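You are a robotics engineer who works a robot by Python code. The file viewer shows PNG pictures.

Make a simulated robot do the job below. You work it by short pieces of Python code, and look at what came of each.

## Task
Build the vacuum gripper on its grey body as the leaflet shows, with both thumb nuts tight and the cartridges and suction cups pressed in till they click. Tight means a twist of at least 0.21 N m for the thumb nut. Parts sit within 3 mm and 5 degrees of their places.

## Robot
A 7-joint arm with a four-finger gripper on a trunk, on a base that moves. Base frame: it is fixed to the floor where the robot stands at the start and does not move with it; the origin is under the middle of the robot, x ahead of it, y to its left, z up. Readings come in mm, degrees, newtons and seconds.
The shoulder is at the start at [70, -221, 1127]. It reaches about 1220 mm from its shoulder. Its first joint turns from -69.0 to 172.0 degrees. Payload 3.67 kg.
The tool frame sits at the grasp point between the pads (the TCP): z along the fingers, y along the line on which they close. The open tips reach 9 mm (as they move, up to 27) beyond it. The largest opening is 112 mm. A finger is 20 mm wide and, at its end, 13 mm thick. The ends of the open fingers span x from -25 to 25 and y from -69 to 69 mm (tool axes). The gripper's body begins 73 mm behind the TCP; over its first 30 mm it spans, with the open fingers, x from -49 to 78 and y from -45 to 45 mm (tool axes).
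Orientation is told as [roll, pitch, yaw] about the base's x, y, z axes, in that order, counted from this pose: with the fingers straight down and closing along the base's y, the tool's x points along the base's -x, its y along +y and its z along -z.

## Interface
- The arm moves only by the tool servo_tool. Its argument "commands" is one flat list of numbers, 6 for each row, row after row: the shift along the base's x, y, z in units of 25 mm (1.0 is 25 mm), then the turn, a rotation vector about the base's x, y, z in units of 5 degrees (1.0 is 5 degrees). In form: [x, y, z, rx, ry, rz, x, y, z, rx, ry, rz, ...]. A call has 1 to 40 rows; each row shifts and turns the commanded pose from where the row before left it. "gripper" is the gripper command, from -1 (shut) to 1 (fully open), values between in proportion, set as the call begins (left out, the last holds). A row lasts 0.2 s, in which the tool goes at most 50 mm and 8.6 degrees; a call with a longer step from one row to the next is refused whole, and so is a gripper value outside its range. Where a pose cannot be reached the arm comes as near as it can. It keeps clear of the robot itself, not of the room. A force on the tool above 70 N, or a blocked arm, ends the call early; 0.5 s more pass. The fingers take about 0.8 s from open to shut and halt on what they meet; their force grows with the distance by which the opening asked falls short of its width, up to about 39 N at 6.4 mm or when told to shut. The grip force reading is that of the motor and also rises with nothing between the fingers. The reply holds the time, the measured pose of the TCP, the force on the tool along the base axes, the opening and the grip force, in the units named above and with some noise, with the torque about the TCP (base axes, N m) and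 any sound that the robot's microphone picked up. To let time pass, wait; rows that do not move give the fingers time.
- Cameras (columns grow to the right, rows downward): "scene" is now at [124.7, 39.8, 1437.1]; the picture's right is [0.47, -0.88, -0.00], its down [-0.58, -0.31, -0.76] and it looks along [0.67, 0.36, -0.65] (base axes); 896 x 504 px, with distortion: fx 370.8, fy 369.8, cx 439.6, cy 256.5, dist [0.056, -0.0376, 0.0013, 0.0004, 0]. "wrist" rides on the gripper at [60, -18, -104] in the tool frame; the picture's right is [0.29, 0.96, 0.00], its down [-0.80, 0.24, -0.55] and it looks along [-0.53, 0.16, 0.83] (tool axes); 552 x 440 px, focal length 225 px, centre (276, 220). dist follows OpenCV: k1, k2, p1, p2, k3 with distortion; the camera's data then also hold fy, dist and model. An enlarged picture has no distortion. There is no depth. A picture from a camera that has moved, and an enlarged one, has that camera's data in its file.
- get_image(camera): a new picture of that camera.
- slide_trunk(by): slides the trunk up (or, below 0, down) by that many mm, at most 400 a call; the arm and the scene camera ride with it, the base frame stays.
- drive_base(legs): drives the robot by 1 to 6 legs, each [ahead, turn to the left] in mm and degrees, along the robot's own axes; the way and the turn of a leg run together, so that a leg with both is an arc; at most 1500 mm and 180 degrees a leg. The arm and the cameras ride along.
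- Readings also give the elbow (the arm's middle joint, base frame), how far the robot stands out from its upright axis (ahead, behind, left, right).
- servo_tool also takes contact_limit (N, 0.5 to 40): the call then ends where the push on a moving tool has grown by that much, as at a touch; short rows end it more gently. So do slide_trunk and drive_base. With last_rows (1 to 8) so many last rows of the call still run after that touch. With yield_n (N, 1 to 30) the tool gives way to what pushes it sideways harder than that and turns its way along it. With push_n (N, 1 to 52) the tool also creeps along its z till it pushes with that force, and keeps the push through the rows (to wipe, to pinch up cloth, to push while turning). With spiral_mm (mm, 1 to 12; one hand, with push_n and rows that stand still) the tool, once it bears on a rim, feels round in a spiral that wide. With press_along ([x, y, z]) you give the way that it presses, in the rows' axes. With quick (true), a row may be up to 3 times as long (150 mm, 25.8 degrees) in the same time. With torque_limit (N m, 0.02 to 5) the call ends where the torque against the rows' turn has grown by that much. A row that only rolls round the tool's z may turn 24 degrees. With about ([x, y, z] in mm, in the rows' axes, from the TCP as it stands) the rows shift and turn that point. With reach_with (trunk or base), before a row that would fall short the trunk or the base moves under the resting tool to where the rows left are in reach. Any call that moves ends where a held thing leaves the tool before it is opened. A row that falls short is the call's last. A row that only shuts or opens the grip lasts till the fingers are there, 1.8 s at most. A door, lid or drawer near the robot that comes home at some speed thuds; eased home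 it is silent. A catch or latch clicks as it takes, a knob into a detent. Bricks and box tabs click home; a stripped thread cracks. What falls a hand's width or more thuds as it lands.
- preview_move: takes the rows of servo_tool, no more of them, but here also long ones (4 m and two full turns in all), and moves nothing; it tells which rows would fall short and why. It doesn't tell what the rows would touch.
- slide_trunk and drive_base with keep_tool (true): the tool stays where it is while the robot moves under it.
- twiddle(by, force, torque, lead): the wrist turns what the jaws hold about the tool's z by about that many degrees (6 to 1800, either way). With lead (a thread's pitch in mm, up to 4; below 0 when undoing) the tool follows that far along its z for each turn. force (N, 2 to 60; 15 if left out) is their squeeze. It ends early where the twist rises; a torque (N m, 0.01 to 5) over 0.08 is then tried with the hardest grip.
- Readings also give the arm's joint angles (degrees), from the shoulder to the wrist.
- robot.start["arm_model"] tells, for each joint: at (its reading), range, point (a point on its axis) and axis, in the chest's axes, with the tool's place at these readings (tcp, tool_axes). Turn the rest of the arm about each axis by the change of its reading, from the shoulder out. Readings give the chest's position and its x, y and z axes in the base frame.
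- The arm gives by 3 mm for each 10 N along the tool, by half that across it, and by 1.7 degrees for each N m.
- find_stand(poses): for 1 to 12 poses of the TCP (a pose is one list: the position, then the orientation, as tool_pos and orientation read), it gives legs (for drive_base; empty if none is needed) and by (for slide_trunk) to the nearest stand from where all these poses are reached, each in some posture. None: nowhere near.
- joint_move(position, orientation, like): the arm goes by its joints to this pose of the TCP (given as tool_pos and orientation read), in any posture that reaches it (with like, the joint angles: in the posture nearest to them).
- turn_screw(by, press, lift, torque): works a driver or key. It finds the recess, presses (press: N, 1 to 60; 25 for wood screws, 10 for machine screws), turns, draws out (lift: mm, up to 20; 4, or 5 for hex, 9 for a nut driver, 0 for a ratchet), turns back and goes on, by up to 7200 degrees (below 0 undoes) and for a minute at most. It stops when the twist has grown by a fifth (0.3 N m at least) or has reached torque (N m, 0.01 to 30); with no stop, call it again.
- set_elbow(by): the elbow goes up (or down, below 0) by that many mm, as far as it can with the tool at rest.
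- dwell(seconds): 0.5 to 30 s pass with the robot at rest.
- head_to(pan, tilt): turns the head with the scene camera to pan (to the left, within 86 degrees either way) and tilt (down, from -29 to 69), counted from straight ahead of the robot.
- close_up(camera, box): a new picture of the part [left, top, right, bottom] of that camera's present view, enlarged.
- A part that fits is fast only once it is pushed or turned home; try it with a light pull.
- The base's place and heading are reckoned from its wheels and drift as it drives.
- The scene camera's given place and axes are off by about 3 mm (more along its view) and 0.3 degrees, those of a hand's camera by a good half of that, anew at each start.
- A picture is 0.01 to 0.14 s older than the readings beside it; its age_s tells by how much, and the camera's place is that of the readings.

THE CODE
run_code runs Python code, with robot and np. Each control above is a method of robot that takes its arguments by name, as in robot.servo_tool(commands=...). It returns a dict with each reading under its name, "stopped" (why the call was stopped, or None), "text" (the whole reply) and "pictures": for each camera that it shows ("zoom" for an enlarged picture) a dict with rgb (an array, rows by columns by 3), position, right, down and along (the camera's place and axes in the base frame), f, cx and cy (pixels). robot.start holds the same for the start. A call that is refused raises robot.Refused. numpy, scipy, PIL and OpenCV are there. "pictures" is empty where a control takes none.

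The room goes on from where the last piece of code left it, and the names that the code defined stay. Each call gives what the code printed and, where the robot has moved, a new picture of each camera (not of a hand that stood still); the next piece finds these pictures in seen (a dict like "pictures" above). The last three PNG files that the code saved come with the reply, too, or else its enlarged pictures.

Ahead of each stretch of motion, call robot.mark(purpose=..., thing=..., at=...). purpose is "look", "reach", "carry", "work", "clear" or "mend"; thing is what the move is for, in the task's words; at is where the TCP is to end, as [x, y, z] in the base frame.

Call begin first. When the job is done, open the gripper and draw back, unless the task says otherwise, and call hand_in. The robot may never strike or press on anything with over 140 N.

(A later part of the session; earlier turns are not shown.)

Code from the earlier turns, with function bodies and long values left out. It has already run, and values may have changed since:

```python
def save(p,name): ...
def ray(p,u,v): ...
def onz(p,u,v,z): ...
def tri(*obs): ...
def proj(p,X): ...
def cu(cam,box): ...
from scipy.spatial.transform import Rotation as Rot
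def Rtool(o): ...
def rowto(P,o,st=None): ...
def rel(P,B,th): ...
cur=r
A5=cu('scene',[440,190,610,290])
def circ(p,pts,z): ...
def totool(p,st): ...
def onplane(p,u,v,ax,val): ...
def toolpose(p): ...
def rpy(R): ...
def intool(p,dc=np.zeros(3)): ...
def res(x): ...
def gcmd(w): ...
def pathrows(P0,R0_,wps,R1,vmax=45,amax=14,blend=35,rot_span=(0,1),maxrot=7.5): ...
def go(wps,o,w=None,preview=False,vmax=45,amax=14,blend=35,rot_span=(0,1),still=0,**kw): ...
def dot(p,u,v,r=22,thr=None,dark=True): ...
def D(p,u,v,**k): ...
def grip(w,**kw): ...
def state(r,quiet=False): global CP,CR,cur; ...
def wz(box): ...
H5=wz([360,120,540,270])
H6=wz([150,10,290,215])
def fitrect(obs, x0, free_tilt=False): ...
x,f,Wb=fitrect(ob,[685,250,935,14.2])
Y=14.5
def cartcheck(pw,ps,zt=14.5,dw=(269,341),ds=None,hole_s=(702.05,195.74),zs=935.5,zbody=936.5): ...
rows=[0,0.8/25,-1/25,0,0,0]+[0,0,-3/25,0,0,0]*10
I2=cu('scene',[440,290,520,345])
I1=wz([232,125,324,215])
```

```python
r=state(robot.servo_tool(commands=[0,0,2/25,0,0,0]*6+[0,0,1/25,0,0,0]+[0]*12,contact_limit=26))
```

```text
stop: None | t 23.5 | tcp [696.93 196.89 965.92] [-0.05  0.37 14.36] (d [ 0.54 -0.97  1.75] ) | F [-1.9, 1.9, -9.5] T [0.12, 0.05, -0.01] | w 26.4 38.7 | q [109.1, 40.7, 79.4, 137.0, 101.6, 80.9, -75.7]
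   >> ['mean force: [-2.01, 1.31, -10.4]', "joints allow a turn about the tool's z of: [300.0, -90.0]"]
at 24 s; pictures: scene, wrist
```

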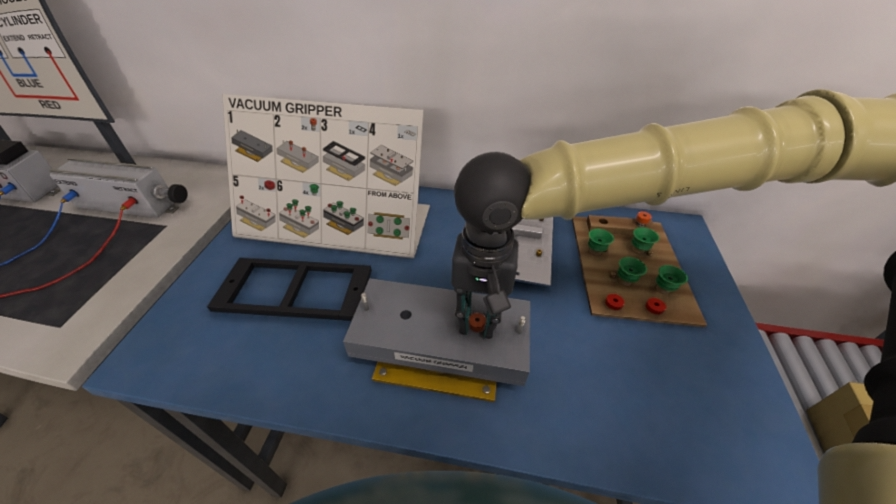

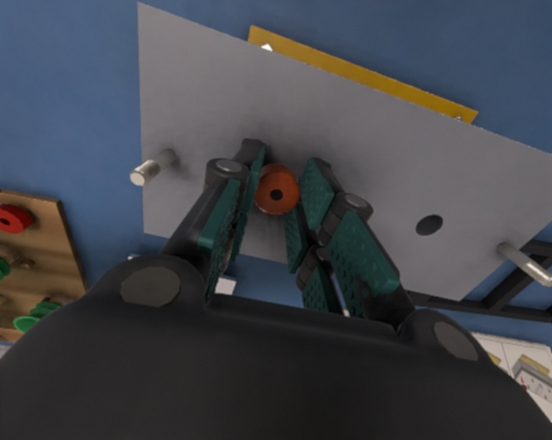

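```python
robot.mark(purpose="clear",thing="first cartridge",at=[697,196,1020])
grip(52)
robot.mark(purpose="reach",thing="second cartridge",at=[1150.5,-32.8,918.3])
go([[CP[0],CP[1],1030],[1150.5,-32.8,1000],[1150.5,-32.8,935]],[0,0,Y],blend=[40,45])
J1=wz([200,110,360,240]);J2=cu('scene',[600,185,680,240])
print(onz(*D(J1,*proj(J1,[1149,-33.8,904]),r=32),904))
```

```text
stop: None | t 24.9 | tcp [697.87 196.01 966.35] [ 0.08  0.35 14.37] (d [-0.54  0.17  0.7 ] ) | F [0.1, 0.9, -0.1] T [-0.01, -0.02, 0.02] | w 51.8 0.0 | q [109.0, 40.8, 79.4, 137.0, 101.6, 80.8, -75.9]
   >> ['mean force: [-0.25, 0.2, -0.04]', "joints allow a turn about the tool's z of: [300.0, -90.0]"]
stop: None | t 28.7 | tcp [1149.62  -32.59  937.5 ] [-0.21 -0.04 14.62] (d [-1.84 -0.82  0.79] ) | F [-0.2, 0.4, -1.0] T [0.03, 0.01, 0.02] | w 51.8 0.0 | q [104.1, 60.6, 74.3, 91.4, 96.5, 86.5, -140.5]
   >> ["joints allow a turn about the tool's z of: [310.0, -30.0]"]
[1148.21  -33.1   904.  ]
at 29 s; pictures: scene, wrist, 114_zoom.png, 115_zoom.png
```

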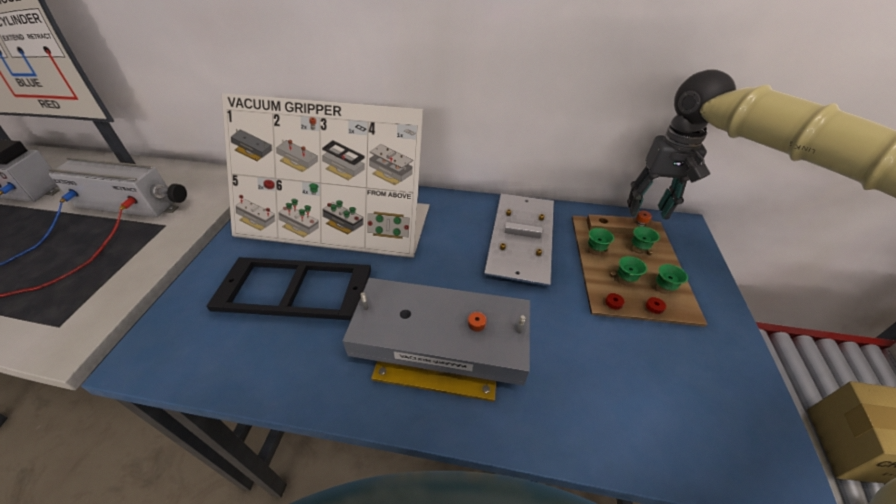

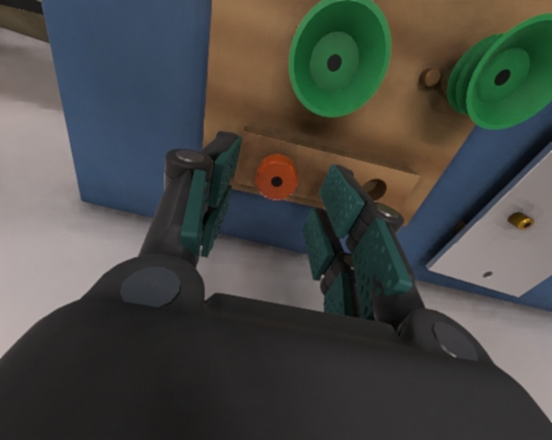

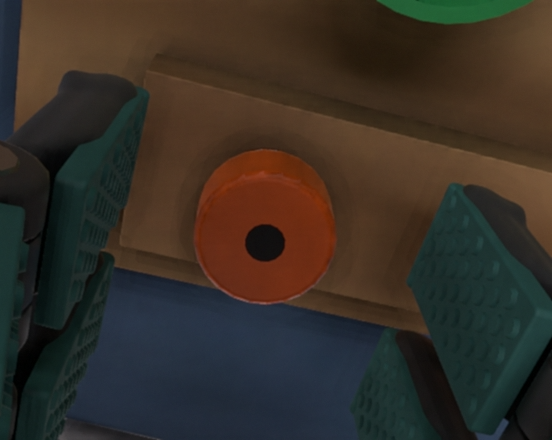

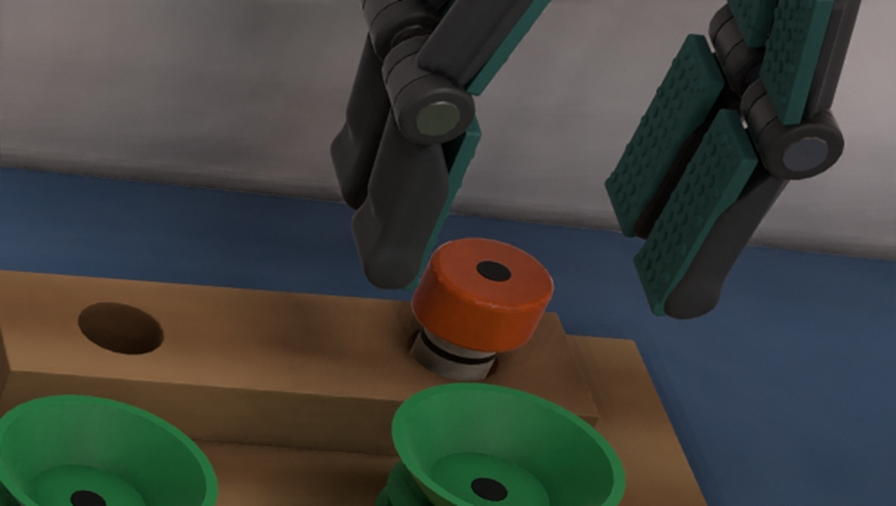

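```python
J3=wz([270,0,552,140])
go([1149.7,-32.6,919.0],[0,0,Y],vmax=12,amax=10)
grip(0)
J4=wz([232,125,324,215])
print(onplane(intool(J4),*dot(J4,269,341,r=48),2,14.5))
if 24<cur['grip_width']<29:
    robot.mark(purpose="carry",thing="second cartridge to the body's left hole",at=[667.7,308.7,966])
    go([[CP[0],CP[1],975],[CP[0]-10,CP[1]+5,1035],[690,292,1045],[667.7,308.7,1002]],[0,0,Y],blend=[10,60,40],rot_span=(0.2,0.9))
    K1=wz([232,125,324,215]);K2=cu('scene',[360,275,440,335])
```

```text
stop: None | t 29.6 | tcp [1151.    -31.64  919.11] [-0.23 -0.1  14.7 ] (d [ 1.01 -0.52 -0.02] ) | F [-0.4, 0.1, -0.8] T [0.01, -0.01, 0.03] | w 51.8 0.1 | q [103.1, 60.5, 73.7, 91.4, 95.9, 85.0, -140.5]
   >> ["joints allow a turn about the tool's z of: [310.0, -30.0]"]
stop: None | t 30.6 | tcp [1151.28  -31.98  919.64] [-0.1  -0.05 14.72] (d [ 0.23  0.36 -0.87] ) | F [-1.0, 0.9, 0.1] T [0.03, -0.01, 0.0] | w 26.6 39.1 | q [103.1, 60.5, 73.7, 91.3, 96.1, 85.0, -140.5]
   >> ['mean force: [-0.09, -0.08, -0.28]', "joints allow a turn about the tool's z of: [310.0, -30.0]"]
[ 2.21 -0.43 14.5 ]
stop: None | t 34.9 | tcp [ 667.85  308.15 1001.05] [ 0.07 -0.29 14.16] (d [-0.31 -1.3  -1.11] ) | F [-0.3, -1.0, 0.5] T [0.03, -0.01, 0.02] | w 26.6 39.0 | q [110.9, 26.1, 82.3, 127.4, 105.8, 80.2, -71.0]
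   >> ["joints allow a turn about the tool's z of: [290.0, -100.0]"]
at 35 s; pictures: scene, wrist, 122_zoom.png, 125_zoom.png, 126_zoom.png
```

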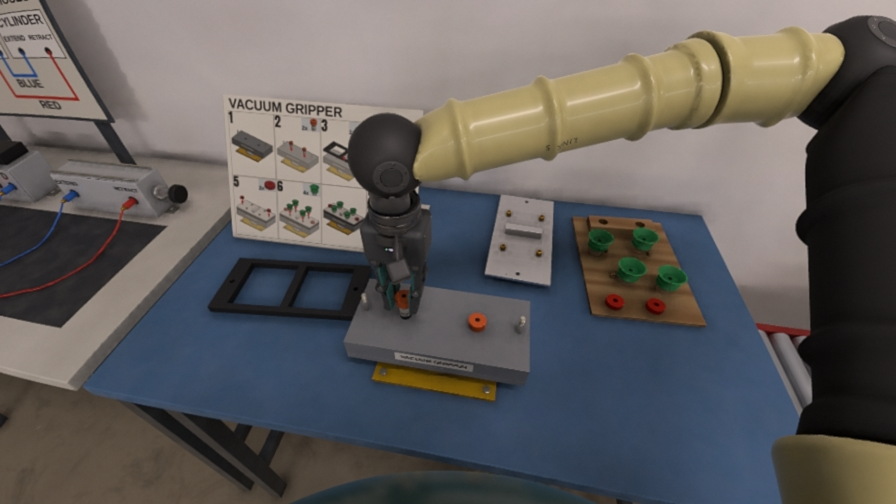

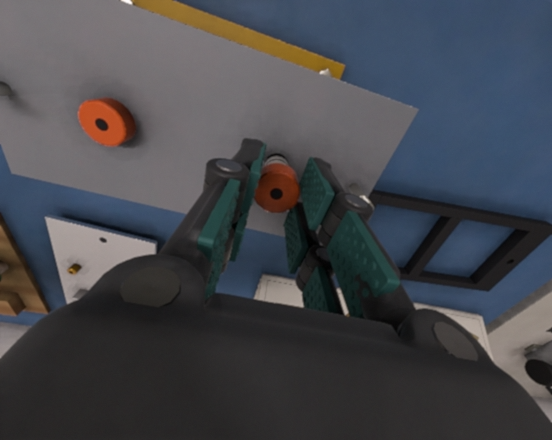

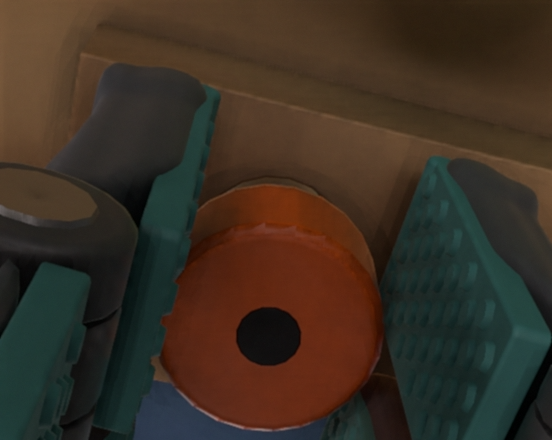

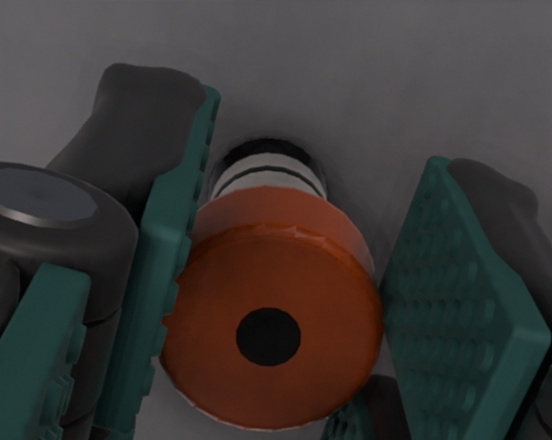

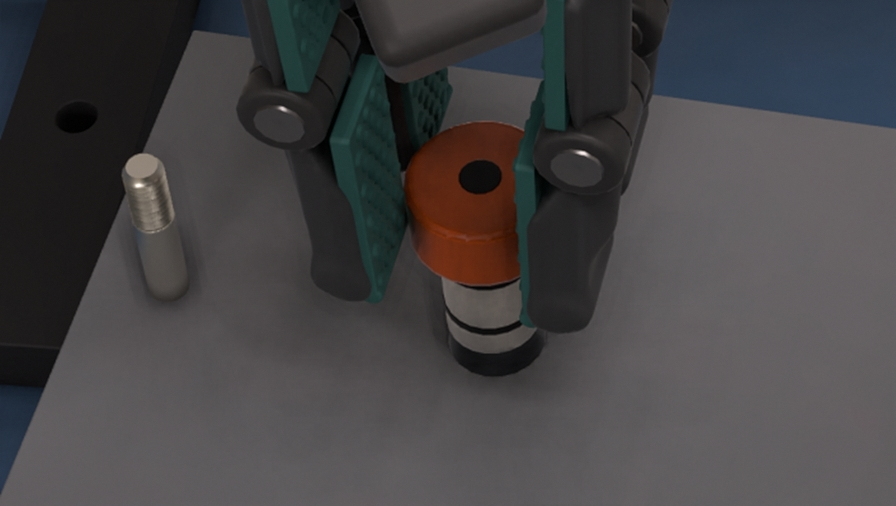

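```python
K3=wz([360,170,552,310])
dW=CP+CR@onplane(intool(K1),*dot(K1,268,336,r=48),2,15);print('dot',dW)
print('hole wrist',circ(K1,[(213,172),(232,147),(268,137),(300,147),(323,175),(328,198)],936.5))
hs=circ(K2,[(447,342),(463,365),(495,374),(528,364),(546,338)],935.5);print('scene hole',hs)
print('scene dot',onz(*D(K2,480,177,r=32),935.5+dW[2]-936.5))
print('scene stem',circ(K2,[(447,322),(462,344),(490,352),(520,345),(537,328)],935.5+dW[2]-936.5-42.5))
```

```text
dot [666.19 307.38 986.04]
hole wrist (array([666.93, 307.78]), np.float64(19.06143113736943))
scene hole (array([674.46, 309.17]), np.float64(19.46176837285681))
scene dot [673.33 308.46 985.04]
scene stem (array([673.95, 308.97]), np.float64(18.315549674790915))
at 35 s; pictures: 128_zoom.png
```

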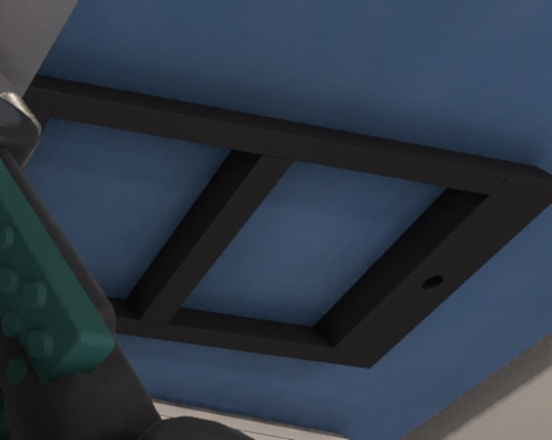

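```python
robot.mark(purpose="work",thing="press second cartridge into the body",at=[668.4,308.5,966])
rows=[0.6/25,0.3/25,-3/25,0,0,0]+[0,0,-3/25,0,0,0]*11
r=state(robot.servo_tool(commands=rows,contact_limit=8))
if CP[2]<982:
    r=state(robot.servo_tool(commands=[0,0,-2/25,0,0,0]*10,contact_limit=30))
K2=cu('scene',[360,275,440,335])
```

```text
stop: stopped in row 11: the force on the tool changed by as much as was asked; the commanded pose now lies on the row's line, as far along as the tool got | t 37.6 | tcp [668.13 309.14 976.39] [-0.37 -0.3  14.03] (d [-0.06 -0.88 -1.18] ) | F [1.3, -2.4, -2.4] T [-0.15, -0.06, -0.06] | w 26.6 39.2 | q [109.8, 25.4, 80.3, 127.6, 103.6, 79.1, -70.2]
   >> ["joints allow a turn about the tool's z of: [290.0, -100.0]", "stopped in row 11: the force on the tool changed by as much as was asked; the commanded pose now lies on the row's line, as far along as the tool got"]
stop: None | t 39.9 | tcp [668.45 309.07 965.94] [-0.2  -0.32 14.26] (d [-1.1   0.87  0.11] ) | F [4.8, -6.0, 23.0] T [-0.34, -0.07, 0.04] | w 26.6 39.3 | q [109.0, 25.3, 79.5, 127.8, 102.4, 78.3, -70.1]
   >> ["joints allow a turn about the tool's z of: [290.0, -100.0]", 'heard: snap']
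at 40 s; pictures: scene, wrist, 133_zoom.png
```

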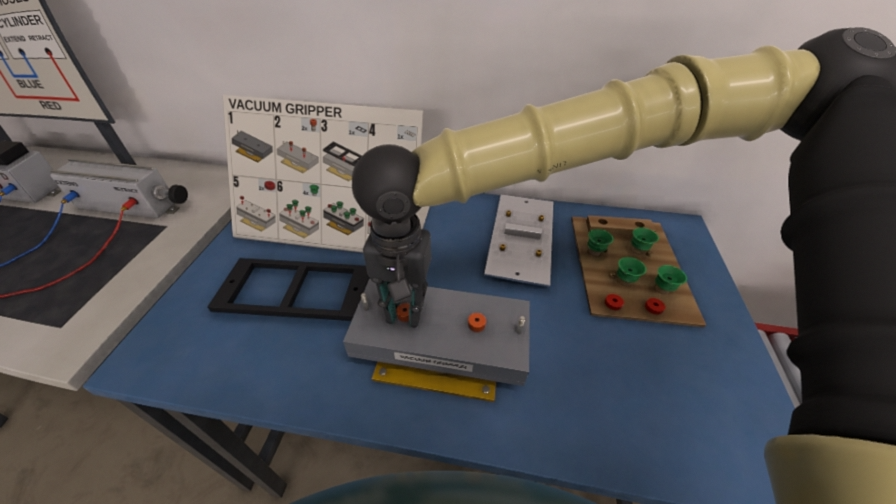

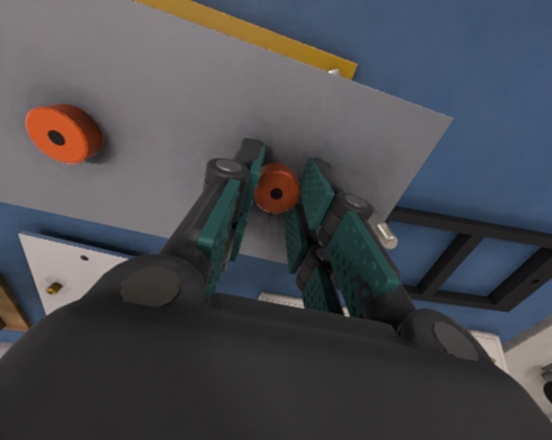

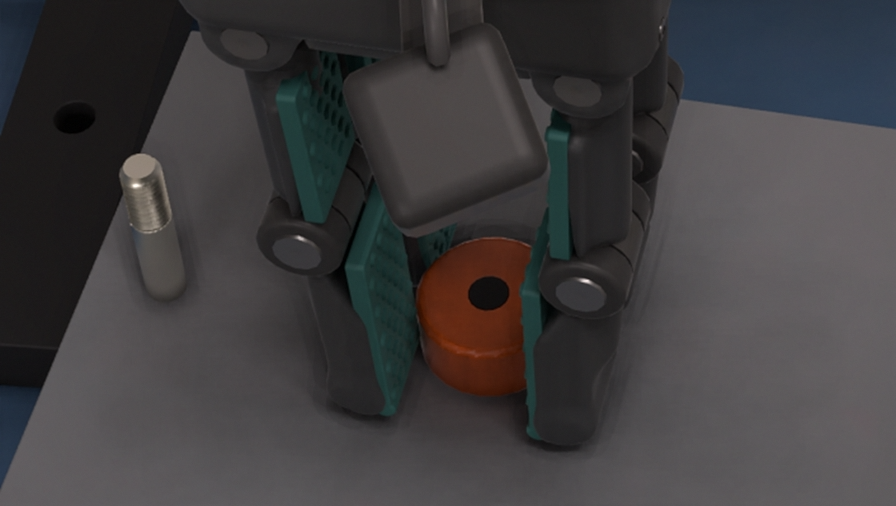

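```python
r=state(robot.servo_tool(commands=[0,0,2/25,0,0,0]*6+[0,0,0.5/25,0,0,0]+[0]*12,contact_limit=30))
if CP[2]<968 and r['force'][2]<-2:
    robot.mark(purpose="clear",thing="second cartridge",at=[668,309,1020])
    grip(46)
    robot.mark(purpose="reach",thing="gasket",at=[684,569,882])
    go([[CP[0],CP[1],1035],[684,569,1020],[684,569,925]],[0,0,19.5],blend=[30,70],rot_span=(0.15,0.9))
    M1=wz([20,30,200,210]);M2=wz([370,110,552,290]);M3=wz([190,60,370,240])
```

```text
stop: None | t 41.9 | tcp [667.83 309.46 966.1 ] [-0.18  0.02 14.32] (d [0.74 0.09 0.6 ] ) | F [-0.3, -3.5, -10.1] T [-0.11, -0.02, 0.01] | w 26.6 39.1 | q [109.2, 25.5, 79.5, 127.9, 102.7, 78.2, -70.3]
   >> ['mean force: [0.03, -2.85, -10.3]', "joints allow a turn about the tool's z of: [290.0, -100.0]"]
stop: None | t 43.1 | tcp [667.25 309.61 966.09] [-0.17  0.04 14.32] (d [0.71 0.17 0.62] ) | F [0.3, -0.3, 0.2] T [0.0, 0.03, -0.01] | w 46.0 0.1 | q [109.2, 25.4, 79.5, 127.8, 102.7, 78.1, -70.3]
   >> ['mean force: [-0.1, -0.13, -0.26]', "joints allow a turn about the tool's z of: [290.0, -100.0]"]
stop: None | t 46.5 | tcp [686.58 567.17 929.18] [ 0.5  -0.25 19.38] (d [1.23 1.06 0.44] ) | F [0.4, 0.4, 1.3] T [0.01, 0.02, 0.0] | w 46.0 0.1 | q [103.9, 0.2, 78.2, 93.4, 103.1, 77.4, -84.6]
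   >> ["joints allow a turn about the tool's z of: [280.0, -80.0]"]
at 47 s; pictures: scene, wrist, 141_zoom.png, 142_zoom.png, 143_zoom.png
```

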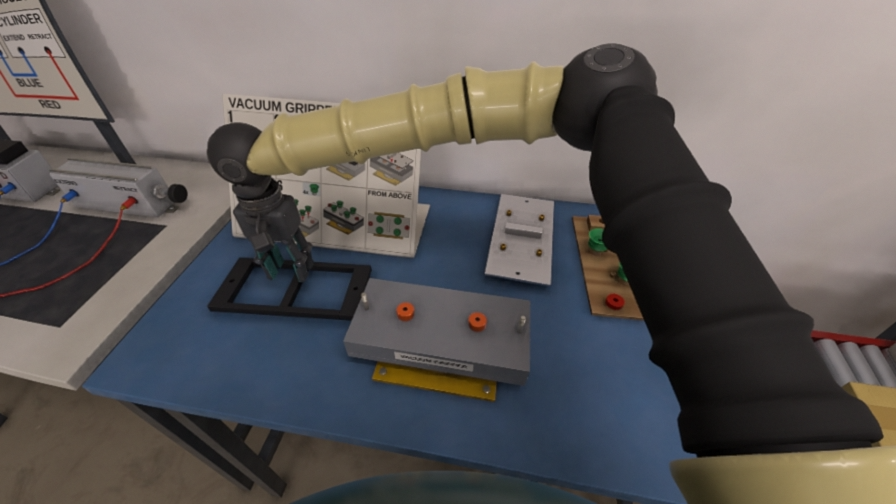

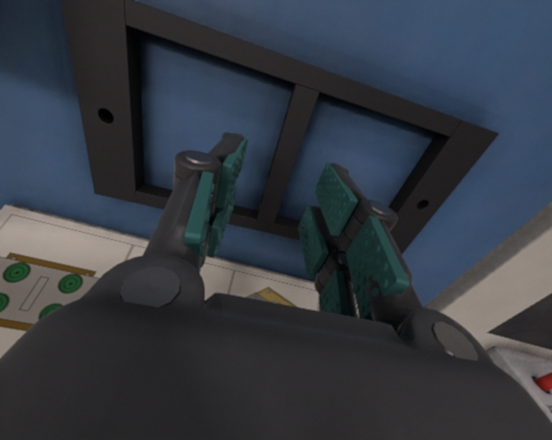

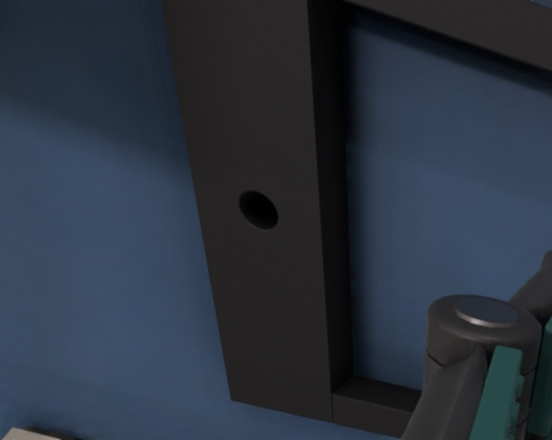

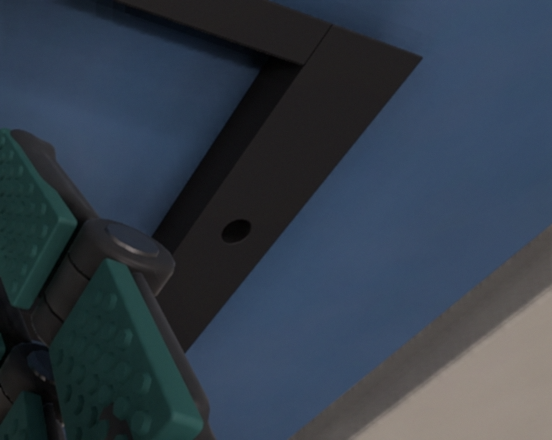

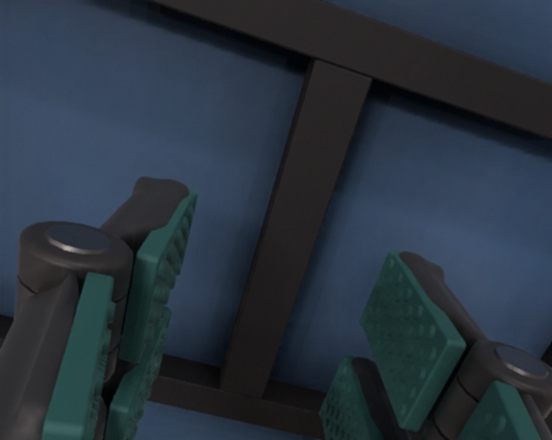

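```python
hR=dot(M1,258,209,r=30);hL=dot(M2,236,230,r=24);print(hR,hL)
ob=[(M1,*hR,(-125,0,0)),(M2,*hL,(125,0,0)),(M1,231,400,(-140,65,0)),(M2,423,57,(140,-65,0))]
x,f,Wg=fitrect(ob,[684,569,866,19.5]);print(x,f);zg=x[2]
ribs=[onz(M3,u,v,zg) for u,v in [(314,59),(372,78),(220,388),(262,397)]];print(np.array(ribs),np.mean(ribs,0),np.linalg.norm(ribs[0]-ribs[1]))
# thickness: inner corner top and bottom
top=onz(M1,332,394,zg)
for h in (12,14,16,18): print(h,proj(M1,top-[0,0,h]))
print('hole dia',circ(M1,[(238,203),(250,190),(278,216),(268,229)],zg))
gx=x.copy()
```

```text
(np.float64(258.3611111111111), np.float64(209.33141762452107)) (np.float64(235.97773279352228), np.float64(230.3562753036437))
[681.68 570.61 867.79  19.84] [-3.  -0.1  1.3  2.   3.5 -1.2 -0.9 -0.4]
[[634.65 545.09 867.79]
 [629.02 560.07 867.79]
 [733.95 581.59 867.79]
 [728.28 596.2  867.79]] [681.48 570.74 867.79] 15.995686008672294
12 [349.47 378.45]
14 [352.21 376.01]
16 [354.9  373.61]
18 [357.55 371.26]
hole dia (array([724.05, 453.39]), np.float64(9.996253403271545))
at 47 s; pictures: none, as the robot has not moved
```

```python
go([683.0,571.4,882.5],[0,0,19.9],vmax=16,amax=10)
grip(0)
N1=wz([0,40,180,220]);N2=wz([372,130,552,310]);N3=cu('scene',[200,235,380,335])
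```

```text
stop: None | t 47.8 | tcp [680.56 571.66 882.64] [-0.21  0.37 19.93] (d [ 0.89  0.49 -0.28] ) | F [-0.5, 0.5, -0.4] T [-0.03, 0.01, -0.01] | w 46.0 0.2 | q [100.7, -1.2, 76.4, 92.3, 100.7, 76.2, -84.6]
   >> ["joints allow a turn about the tool's z of: [270.0, -80.0]"]
stop: None | t 48.6 | tcp [680.95 571.71 882.34] [-0.21  0.37 19.93] (d [ 0.89  0.58 -0.28] ) | F [0.2, 0.8, 1.8] T [-0.19, 0.08, 0.03] | w 15.7 39.2 | q [100.7, -1.2, 76.4, 92.3, 100.7, 76.1, -84.6]
   >> ['mean force: [-0.32, -0.02, 0.19]', "joints allow a turn about the tool's z of: [270.0, -80.0]"]
at 49 s; pictures: scene, wrist, 149_zoom.png, 150_zoom.png, 151_zoom.png
```

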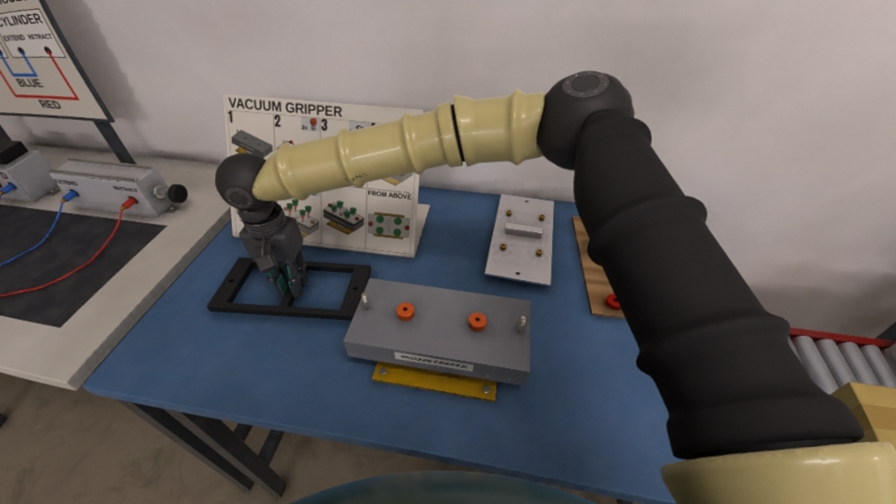

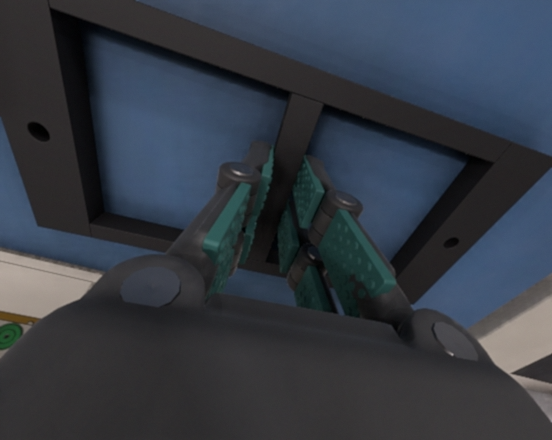

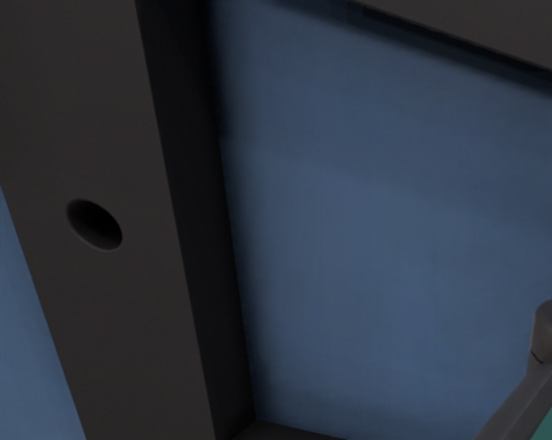

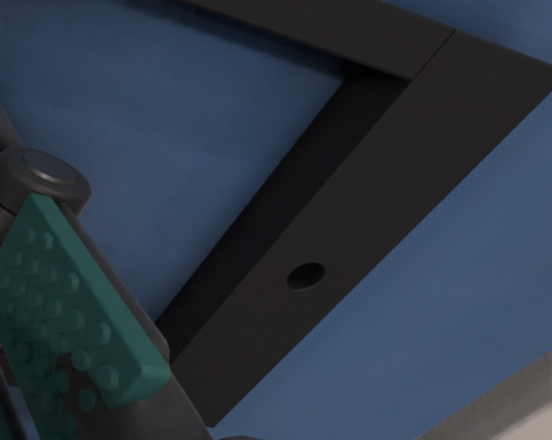

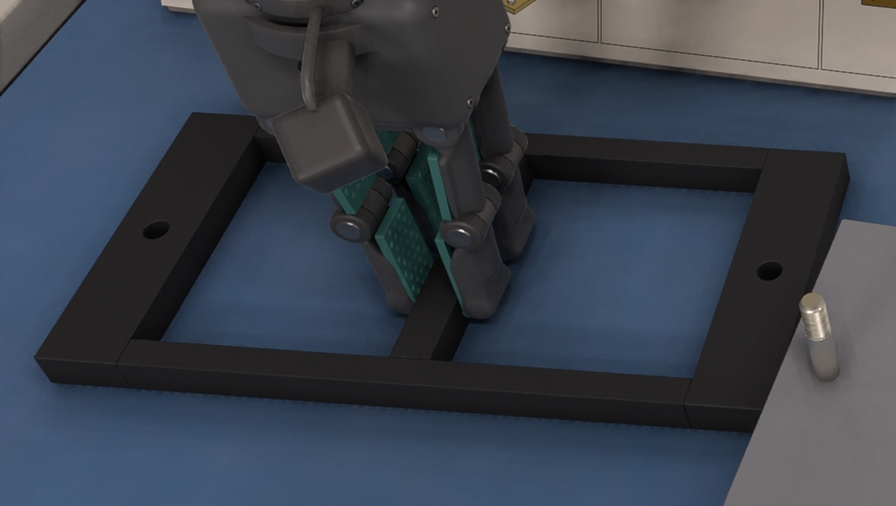

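```python
hR=dot(N1,95,224,r=40);hL=dot(N2,306,275,r=28);print(hR,hL)
ob=[(N1,*hR,(-125,0,0)),(N2,*hL,(125,0,0)),(N2,214,427,(140,65,0))]
x,f,Wg=fitrect(ob,[684,569,866,19.5]);print(x,f)
for m in [(-125,0,0),(125,0,0),(0,0,0)]: print(m,CR.T@(Wg(m)-CP))
gk_t=[CR.T@(Wg(m)-CP) for m in [(-125,0,0),(125,0,0)]]
sR=Wb((-125,0,0));sL=Wb((125,0,0));print(sR,sL)
for h in (0,30,32,34,36,38): print(h,proj(H6,sR+[0,0,h]),proj(H5,sL+[0,0,h]))
```

```text
(np.float64(94.51536231884057), np.float64(223.30724637681158)) (np.float64(305.5681818181818), np.float64(274.9801136363636))
[680.19 570.76 867.42  19.98] [-0.1  0.6  3.2  0.4 -3.8 -1.5]
(-125, 0, 0) [   0.83 -125.58   15.38]
(125, 0, 0) [  1.06 124.42  14.47]
(0, 0, 0) [ 0.94 -0.58 14.93]
[712.48 130.89 936.49] [649.86 372.92 936.49]
0 [221.76 266.61] [311.66 269.54]
30 [192.93 289.59] [384.63 324.37]
32 [190.66 291.41] [390.18 328.55]
34 [188.34 293.26] [395.84 332.8 ]
36 [185.96 295.15] [401.6  337.13]
38 [183.53 297.09] [407.47 341.53]
at 49 s; pictures: none, as the robot has not moved
```

```python
robot.mark(purpose="carry",thing="gasket onto the body's studs",at=[682,252.7,967])
go([[CP[0],CP[1],1040],[682,252.7,1040],[682,252.7,1011]],[0,0,14.45],blend=[35,30],vmax=36,amax=12,rot_span=(0.3,0.9))
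O1=wz([0,40,200,240]);O2=wz([352,120,552,320]);O3=cu('scene',[325,250,555,400])
```

```text
stop: None | t 52.5 | tcp [ 681.67  253.05 1008.42] [-0.04 -0.37 14.62] (d [ 0.46 -1.09  1.16] ) | F [0.2, -0.2, -2.8] T [-0.02, 0.01, -0.02] | w 15.7 38.6 | q [112.0, 33.1, 82.2, 132.1, 106.4, 81.3, -73.7]
   >> ["joints allow a turn about the tool's z of: [290.0, -100.0]"]
at 52 s; pictures: scene, wrist, 155_zoom.png, 156_zoom.png, 157_zoom.png
```

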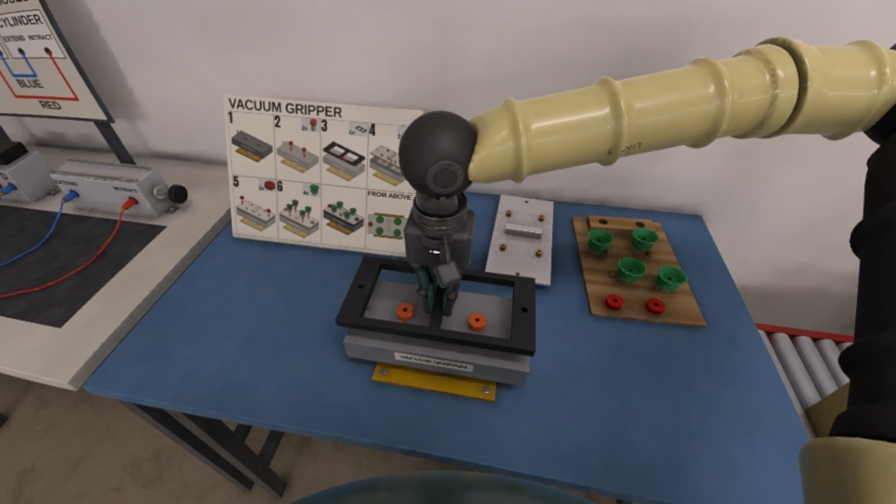

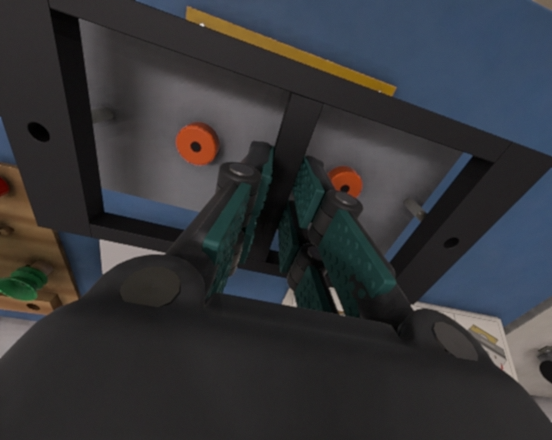

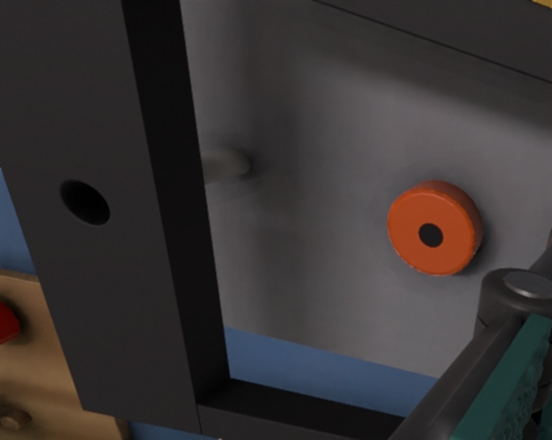

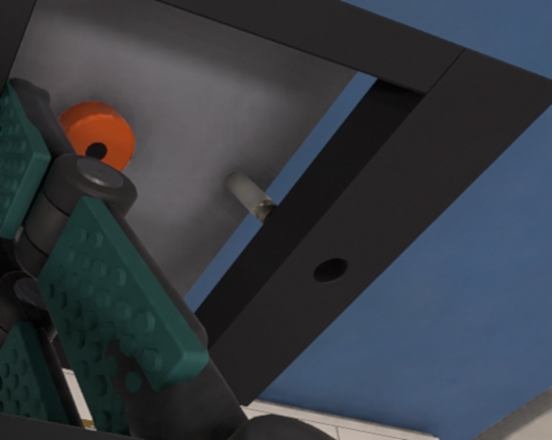

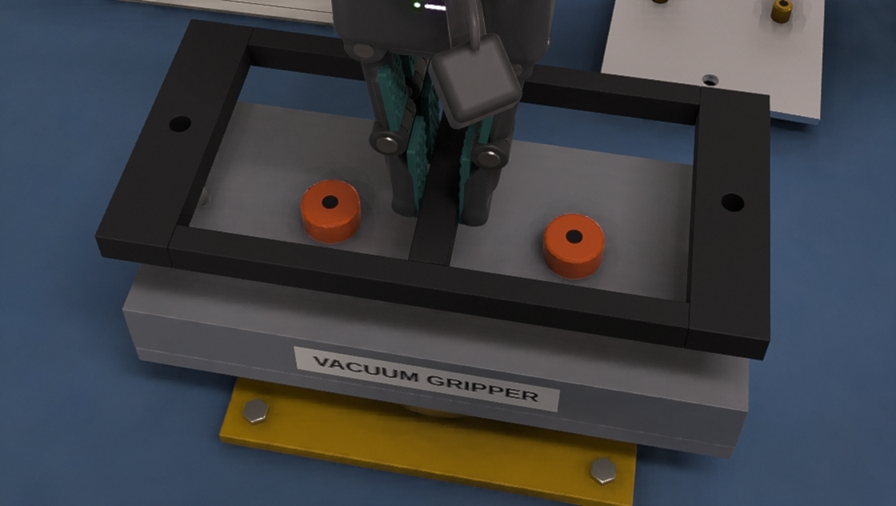

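```python
def rep(xg,xb):
    d=xb[:2]-xg[:2];print('  body-gasket xy',d,'dz',round(xb[2]-xg[2],1),'dyaw',round(xb[3]-xg[3],2))
obg=[(O3,95,237,(140,-65,0)),(O3,769,340,(-140,-65,0)),(O3,769,96,(-140,65,0)),(O3,192,20,(140,65,0)),(*D(O3,180,124,r=18),(125,0,0)),(*D(O3,733,202,r=18),(-125,0,0))]
obb=[(O3,123,309,(140,-65,0)),(O3,748,411,(-140,-65,0)),(*D(O3,330,202,r=14),(58.2,0,15.5)),(*D(O3,574,236,r=14),(-58.2,0,15.5))]
xg,f,_=fitrect(obg,[685,250,993,14.5]);print(xg,f)
xb,f,_=fitrect(obb,[685,250,936,14.5]);print(xb,f);rep(xg,xb)
print(fitrect(obg,[685,250,993,14.5],True)[:2])
obg=[(*D(O1,85,202,r=36),(-125,0,0)),(*D(O2,331,270,r=26),(125,0,0)),(O1,82,409,(-140,65,0)),(O2,246,405,(140,65,0))]
obb=[(*D(O1,431,235,r=20),(-58.2,0,15.5)),(O2,96,152,(58.2,0,15.5)),(O1,234,164,(-125,0,0)),(O2,237,182,(125,0,0))]
xg,f,_=fitrect(obg,[685,250,993,14.5]);print(xg,f)
xb,f,_=fitrect(obb,[685,250,936,14.5]);print(xb,f);rep(xg,xb)
print(fitrect(obg,[685,250,993,14.5],True)[:2])
```

```text
[686.94 253.42 993.31  14.29] [-0.3 -1.3  0.1 -0.6 -0.3  0.3  0.5  1.1 -0.8  0.6  0.9  0.2]
[687.69 252.47 935.59  14.27] [-0.4  0.4 -0.6 -0.5  0.2 -0.6  0.9  0.7]
  body-gasket xy [ 0.74 -0.95] dz -57.7 dyaw -0.01
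(array([687.28, 253.46, 992.9 ,  14.39,   0.18,  -0.7 ]), array([ 0.3, -0.5, -0.2,  0.1, -0.5, -0.4,  0.2,  0. , -0.6,  0.5,  0.7,
        0.3]))
[681.13 252.35 994.    14.55] [-6.7 -0.6  2.6  3.1  9.1 -1.5 -3.9 -0.9]
[682.11 251.5  936.52  14.68] [-2.8  2.4  1.2  4.4  2.  -2.8 -0.3 -4.5]
  body-gasket xy [ 0.98 -0.84] dz -57.5 dyaw 0.13
(array([680.88, 252.81, 993.32,  14.46,  -0.23,  -1.42]), array([-1. , -2.7, -0. , -0.7,  2.4,  3. , -1.4,  1.4]))
at 52 s; pictures: none, as the robot has not moved
```

```python
rows=[1.0/25,-0.9/25,-2.5/25,0,0.7/5,0.03/5]+[0,0,-3/25,0,0,0]*3+[0,0,-4.5/25,0,0,0]*6+[0,0,-2/25,0,0,0]*4
r=state(robot.servo_tool(commands=rows,contact_limit=5))
O3=cu('scene',[325,250,555,400])
```

```text
stop: stopped in row 14: the force on the tool changed by as much as was asked; the commanded pose now lies on the row's line, as far along as the tool got | t 55.9 | tcp [682.29 251.8  967.74] [ 0.21  0.24 14.39] (d [ 0.82 -0.59 -2.27] ) | F [-1.6, 0.3, -2.4] T [-0.07, -0.03, -0.15] | w 15.7 38.5 | q [109.5, 33.1, 79.2, 132.9, 102.2, 78.7, -72.8]
   >> ["joints allow a turn about the tool's z of: [290.0, -100.0]", "stopped in row 14: the force on the tool changed by as much as was asked; the commanded pose now lies on the row's line, as far along as the tool got"]
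at 56 s; pictures: scene, wrist, 161_zoom.png
```

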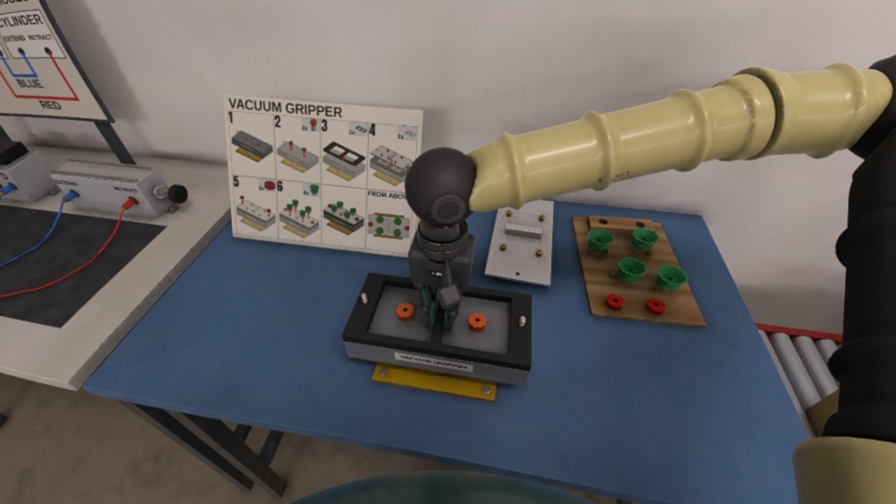

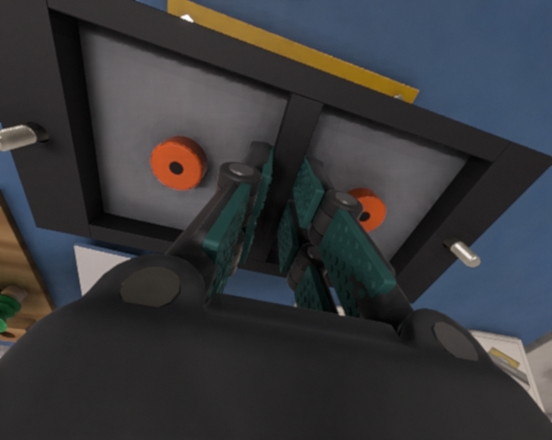

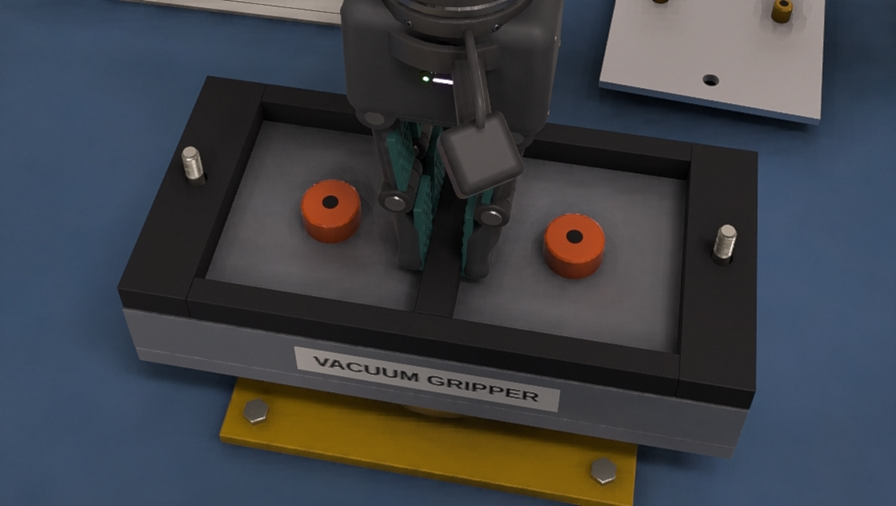

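```python
pc=(onz(A5,459,59.5,875)+onz(A5,415,422,875))/2;pa=onz(A5,459,59.5,875)-onz(A5,415,422,875);pa/=np.linalg.norm(pa);pl=np.array([-pa[1],pa[0],0])
for u,v in [(370,126),(534,150),(340.5,297),(520,326)]:
    q=onz(A5,u,v,875)-pc;print('nipple base',round(q@pa,1),round(q@pl,1))
for h in (16,18,20,22):
    print(h,[(round((onz(A5,u,v,875+h)-pc)@pa,1),round((onz(A5,u,v,875+h)-pc)@pl,1)) for u,v in [(357,168),(537,192),(354,193),(536,219)]])
print([(round((onz(A5,u,v,875)-pc)@pa,1),round((onz(A5,u,v,875)-pc)@pl,1)) for u,v in [(350,220),(531,246)]])
robot.mark(purpose="clear",thing="gasket",at=[682,252,1020])
grip(38)
wp=[[CP[0],CP[1],1040],[1011,200,1020],[1011,200,945]]
go(wp,[0,0,-78.9],blend=[35,70],rot_span=(0.1,0.92),preview=True)
robot.mark(purpose="reach",thing="plate",at=[1011,200,905])
go(wp,[0,0,-78.9],blend=[35,70],rot_span=(0.1,0.92))
P1=wz([0,20,200,220]);P2=wz([352,100,552,300]);P3=wz([190,60,370,240])
```

```text
nipple base 61.9 37.3
nipple base 61.7 -39.1
nipple base -58.8 37.5
nipple base -59.0 -38.4
16 [(np.float64(9.6), np.float64(39.9)), (np.float64(11.5), np.float64(-39.5)), (np.float64(-8.0), np.float64(39.3)), (np.float64(-7.0), np.float64(-39.9))]
18 [(np.float64(7.2), np.float64(39.8)), (np.float64(9.1), np.float64(-39.2)), (np.float64(-10.4), np.float64(39.3)), (np.float64(-9.4), np.float64(-39.6))]
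20 [(np.float64(4.7), np.float64(39.8)), (np.float64(6.6), np.float64(-39.0)), (np.float64(-12.8), np.float64(39.3)), (np.float64(-11.8), np.float64(-39.3))]
22 [(np.float64(2.2), np.float64(39.8)), (np.float64(4.1), np.float64(-38.7)), (np.float64(-15.2), np.float64(39.2)), (np.float64(-14.2), np.float64(-39.0))]
[(np.float64(-7.8), np.float64(39.1)), (np.float64(-6.6), np.float64(-40.7))]
stop: None | t 56.7 | tcp [682.36 253.22 967.42] [ 0.32  0.34 14.41] (d [ 0.28 -0.65 -0.45] ) | F [0.6, 0.1, 0.1] T [-0.02, 0.02, -0.01] | w 37.6 0.0 | q [109.4, 33.0, 79.1, 132.8, 102.2, 78.7, -72.8]
   >> ['mean force: [-0.14, -0.35, -0.59]', "joints allow a turn about the tool's z of: [290.0, -100.0]"]
19 every row is in reach
stop: None | t 60.9 | tcp [1011.16  199.54  944.52] [ -0.34   0.31 -78.84] (d [ 0.27 -0.68  0.95] ) | F [-0.5, -0.3, 0.4] T [0.0, 0.01, -0.05] | w 37.6 0.0 | q [110.5, 42.8, 66.9, 101.8, 103.4, 78.5, -22.2]
   >> ["joints allow a turn about the tool's z of: [230.0, -150.0]"]
at 61 s; pictures: scene, wrist, 168_zoom.png, 169_zoom.png, 170_zoom.png
```

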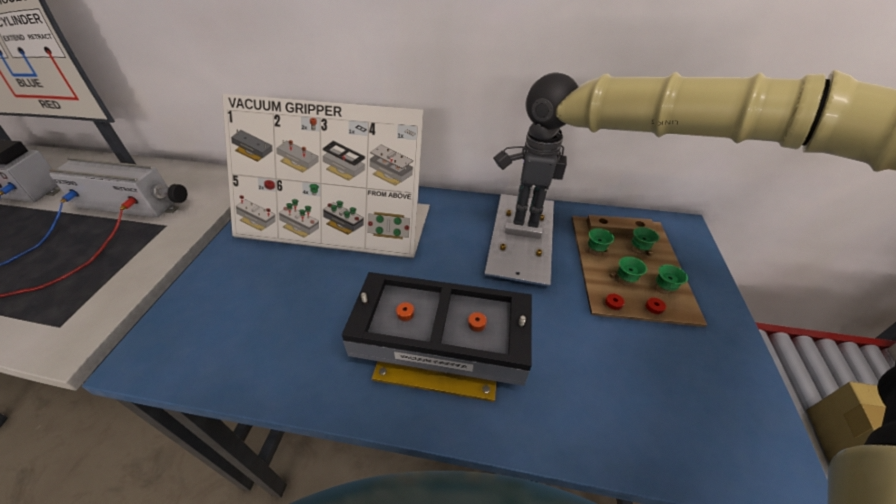

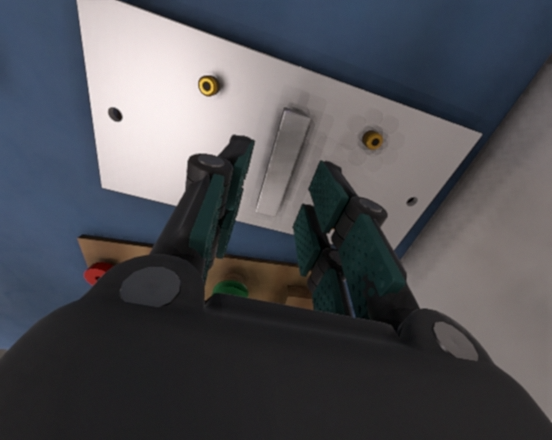

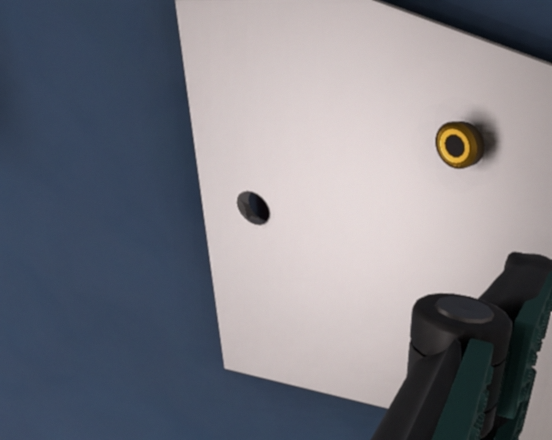

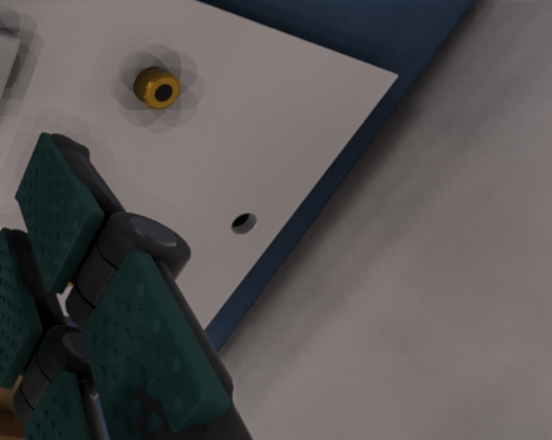

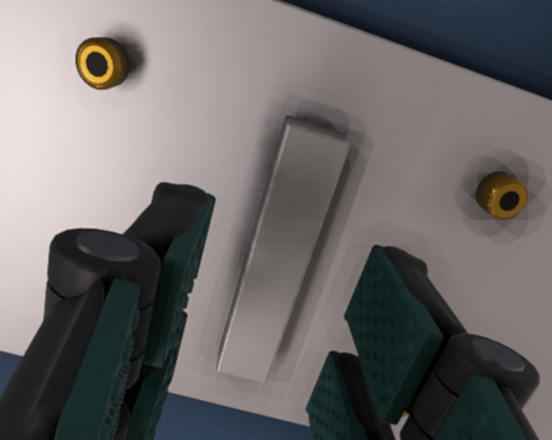

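```python
ob=[(P1,253.5,207.5,(-125,0,0)),(P2,244,223,(125,0,0)),(P1,224,368,(-140,65,0)),(P2,398,74,(140,-65,0))]
x,f,Wp=fitrect(ob,[1011,200,876,-78.9]);print(x,f)
print(fitrect(ob,[1011,200,876,-78.9],True)[:2])
Rp=Rot.from_euler('z',x[3],degrees=True).as_matrix()
for h in (14,16,18): print(h,[ (Rp.T@(onz(P3,u,v,x[2]+h)-x[:3]))[:2] for u,v in [(286,120),(349,141),(217,370),(264,381)]])
for h in (10,12,14): print('nip',h,[(Rp.T@(onz(*o,x[2]+h)-x[:3]))[:2] for o in (D(P3,97,64,r=14,thr=90),D(P3,509,201,r=13,thr=70))])
print('hole',circ(P1,[(237,201),(247,190),(270,214),(261,225)],x[2]))
px=x.copy()
```

```text
[1012.61  201.41  870.96  -78.75] [-4.1 -1.   1.6  0.6  4.6 -0.2 -1.1  0.8]
(array([1012.75,  201.53,  871.02,  -78.77,    0.05,   -0.57]), array([-2.9, -1.6,  2.8,  1. ,  3.2,  0.6, -2.2,  0.3]))
14 [array([-39.92,  -8.83]), array([-39.91,   9.34]), array([41.96, -7.89]), array([41.59,  9.09])]
16 [array([-40.14,  -8.96]), array([-40.13,   9.  ]), array([40.74, -8.02]), array([40.37,  8.74])]
18 [array([-40.36,  -9.08]), array([-40.35,   8.65]), array([39.53, -8.16]), array([39.16,  8.4 ])]
nip 10 [array([-37.92, -60.5 ]), array([-37.82,  61.53])]
nip 12 [array([-38.15, -60.  ]), array([-38.06,  60.58])]
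nip 14 [array([-38.39, -59.51]), array([-38.3 ,  59.62])]
hole (array([890.66, 177.07]), np.float64(10.372156691232494))
at 61 s; pictures: none, as the robot has not moved
```

```python
go([1013.3,200.5,901.8],[0,0,-78.75],vmax=16,amax=10)
grip(0)
Q1=wz([0,40,200,240]);Q2=wz([352,120,552,320]);Q3=cu('scene',[460,185,600,290])
```

```text
stop: None | t 62.2 | tcp [1012.95  199.68  901.13] [  0.29  -0.08 -78.71] (d [0.29 0.44 0.14] ) | F [0.1, -0.4, -0.7] T [0.02, 0.0, -0.01] | w 37.6 0.0 | q [108.2, 42.2, 65.1, 101.9, 100.6, 75.3, -21.3]
   >> ["joints allow a turn about the tool's z of: [230.0, -150.0]"]
stop: None | t 62.7 | tcp [1013.4   199.99  901.85] [  0.28  -0.   -78.69] (d [-1.19 -1.98 -0.09] ) | F [-0.6, -1.6, 0.5] T [-0.06, 0.03, 0.03] | w 17.8 38.9 | q [108.2, 42.3, 65.1, 101.9, 100.6, 75.3, -21.4]
   >> ['mean force: [0.22, 0.29, 0.35]', "joints allow a turn about the tool's z of: [230.0, -150.0]"]
at 63 s; pictures: scene, wrist, 176_zoom.png, 177_zoom.png, 178_zoom.png
```

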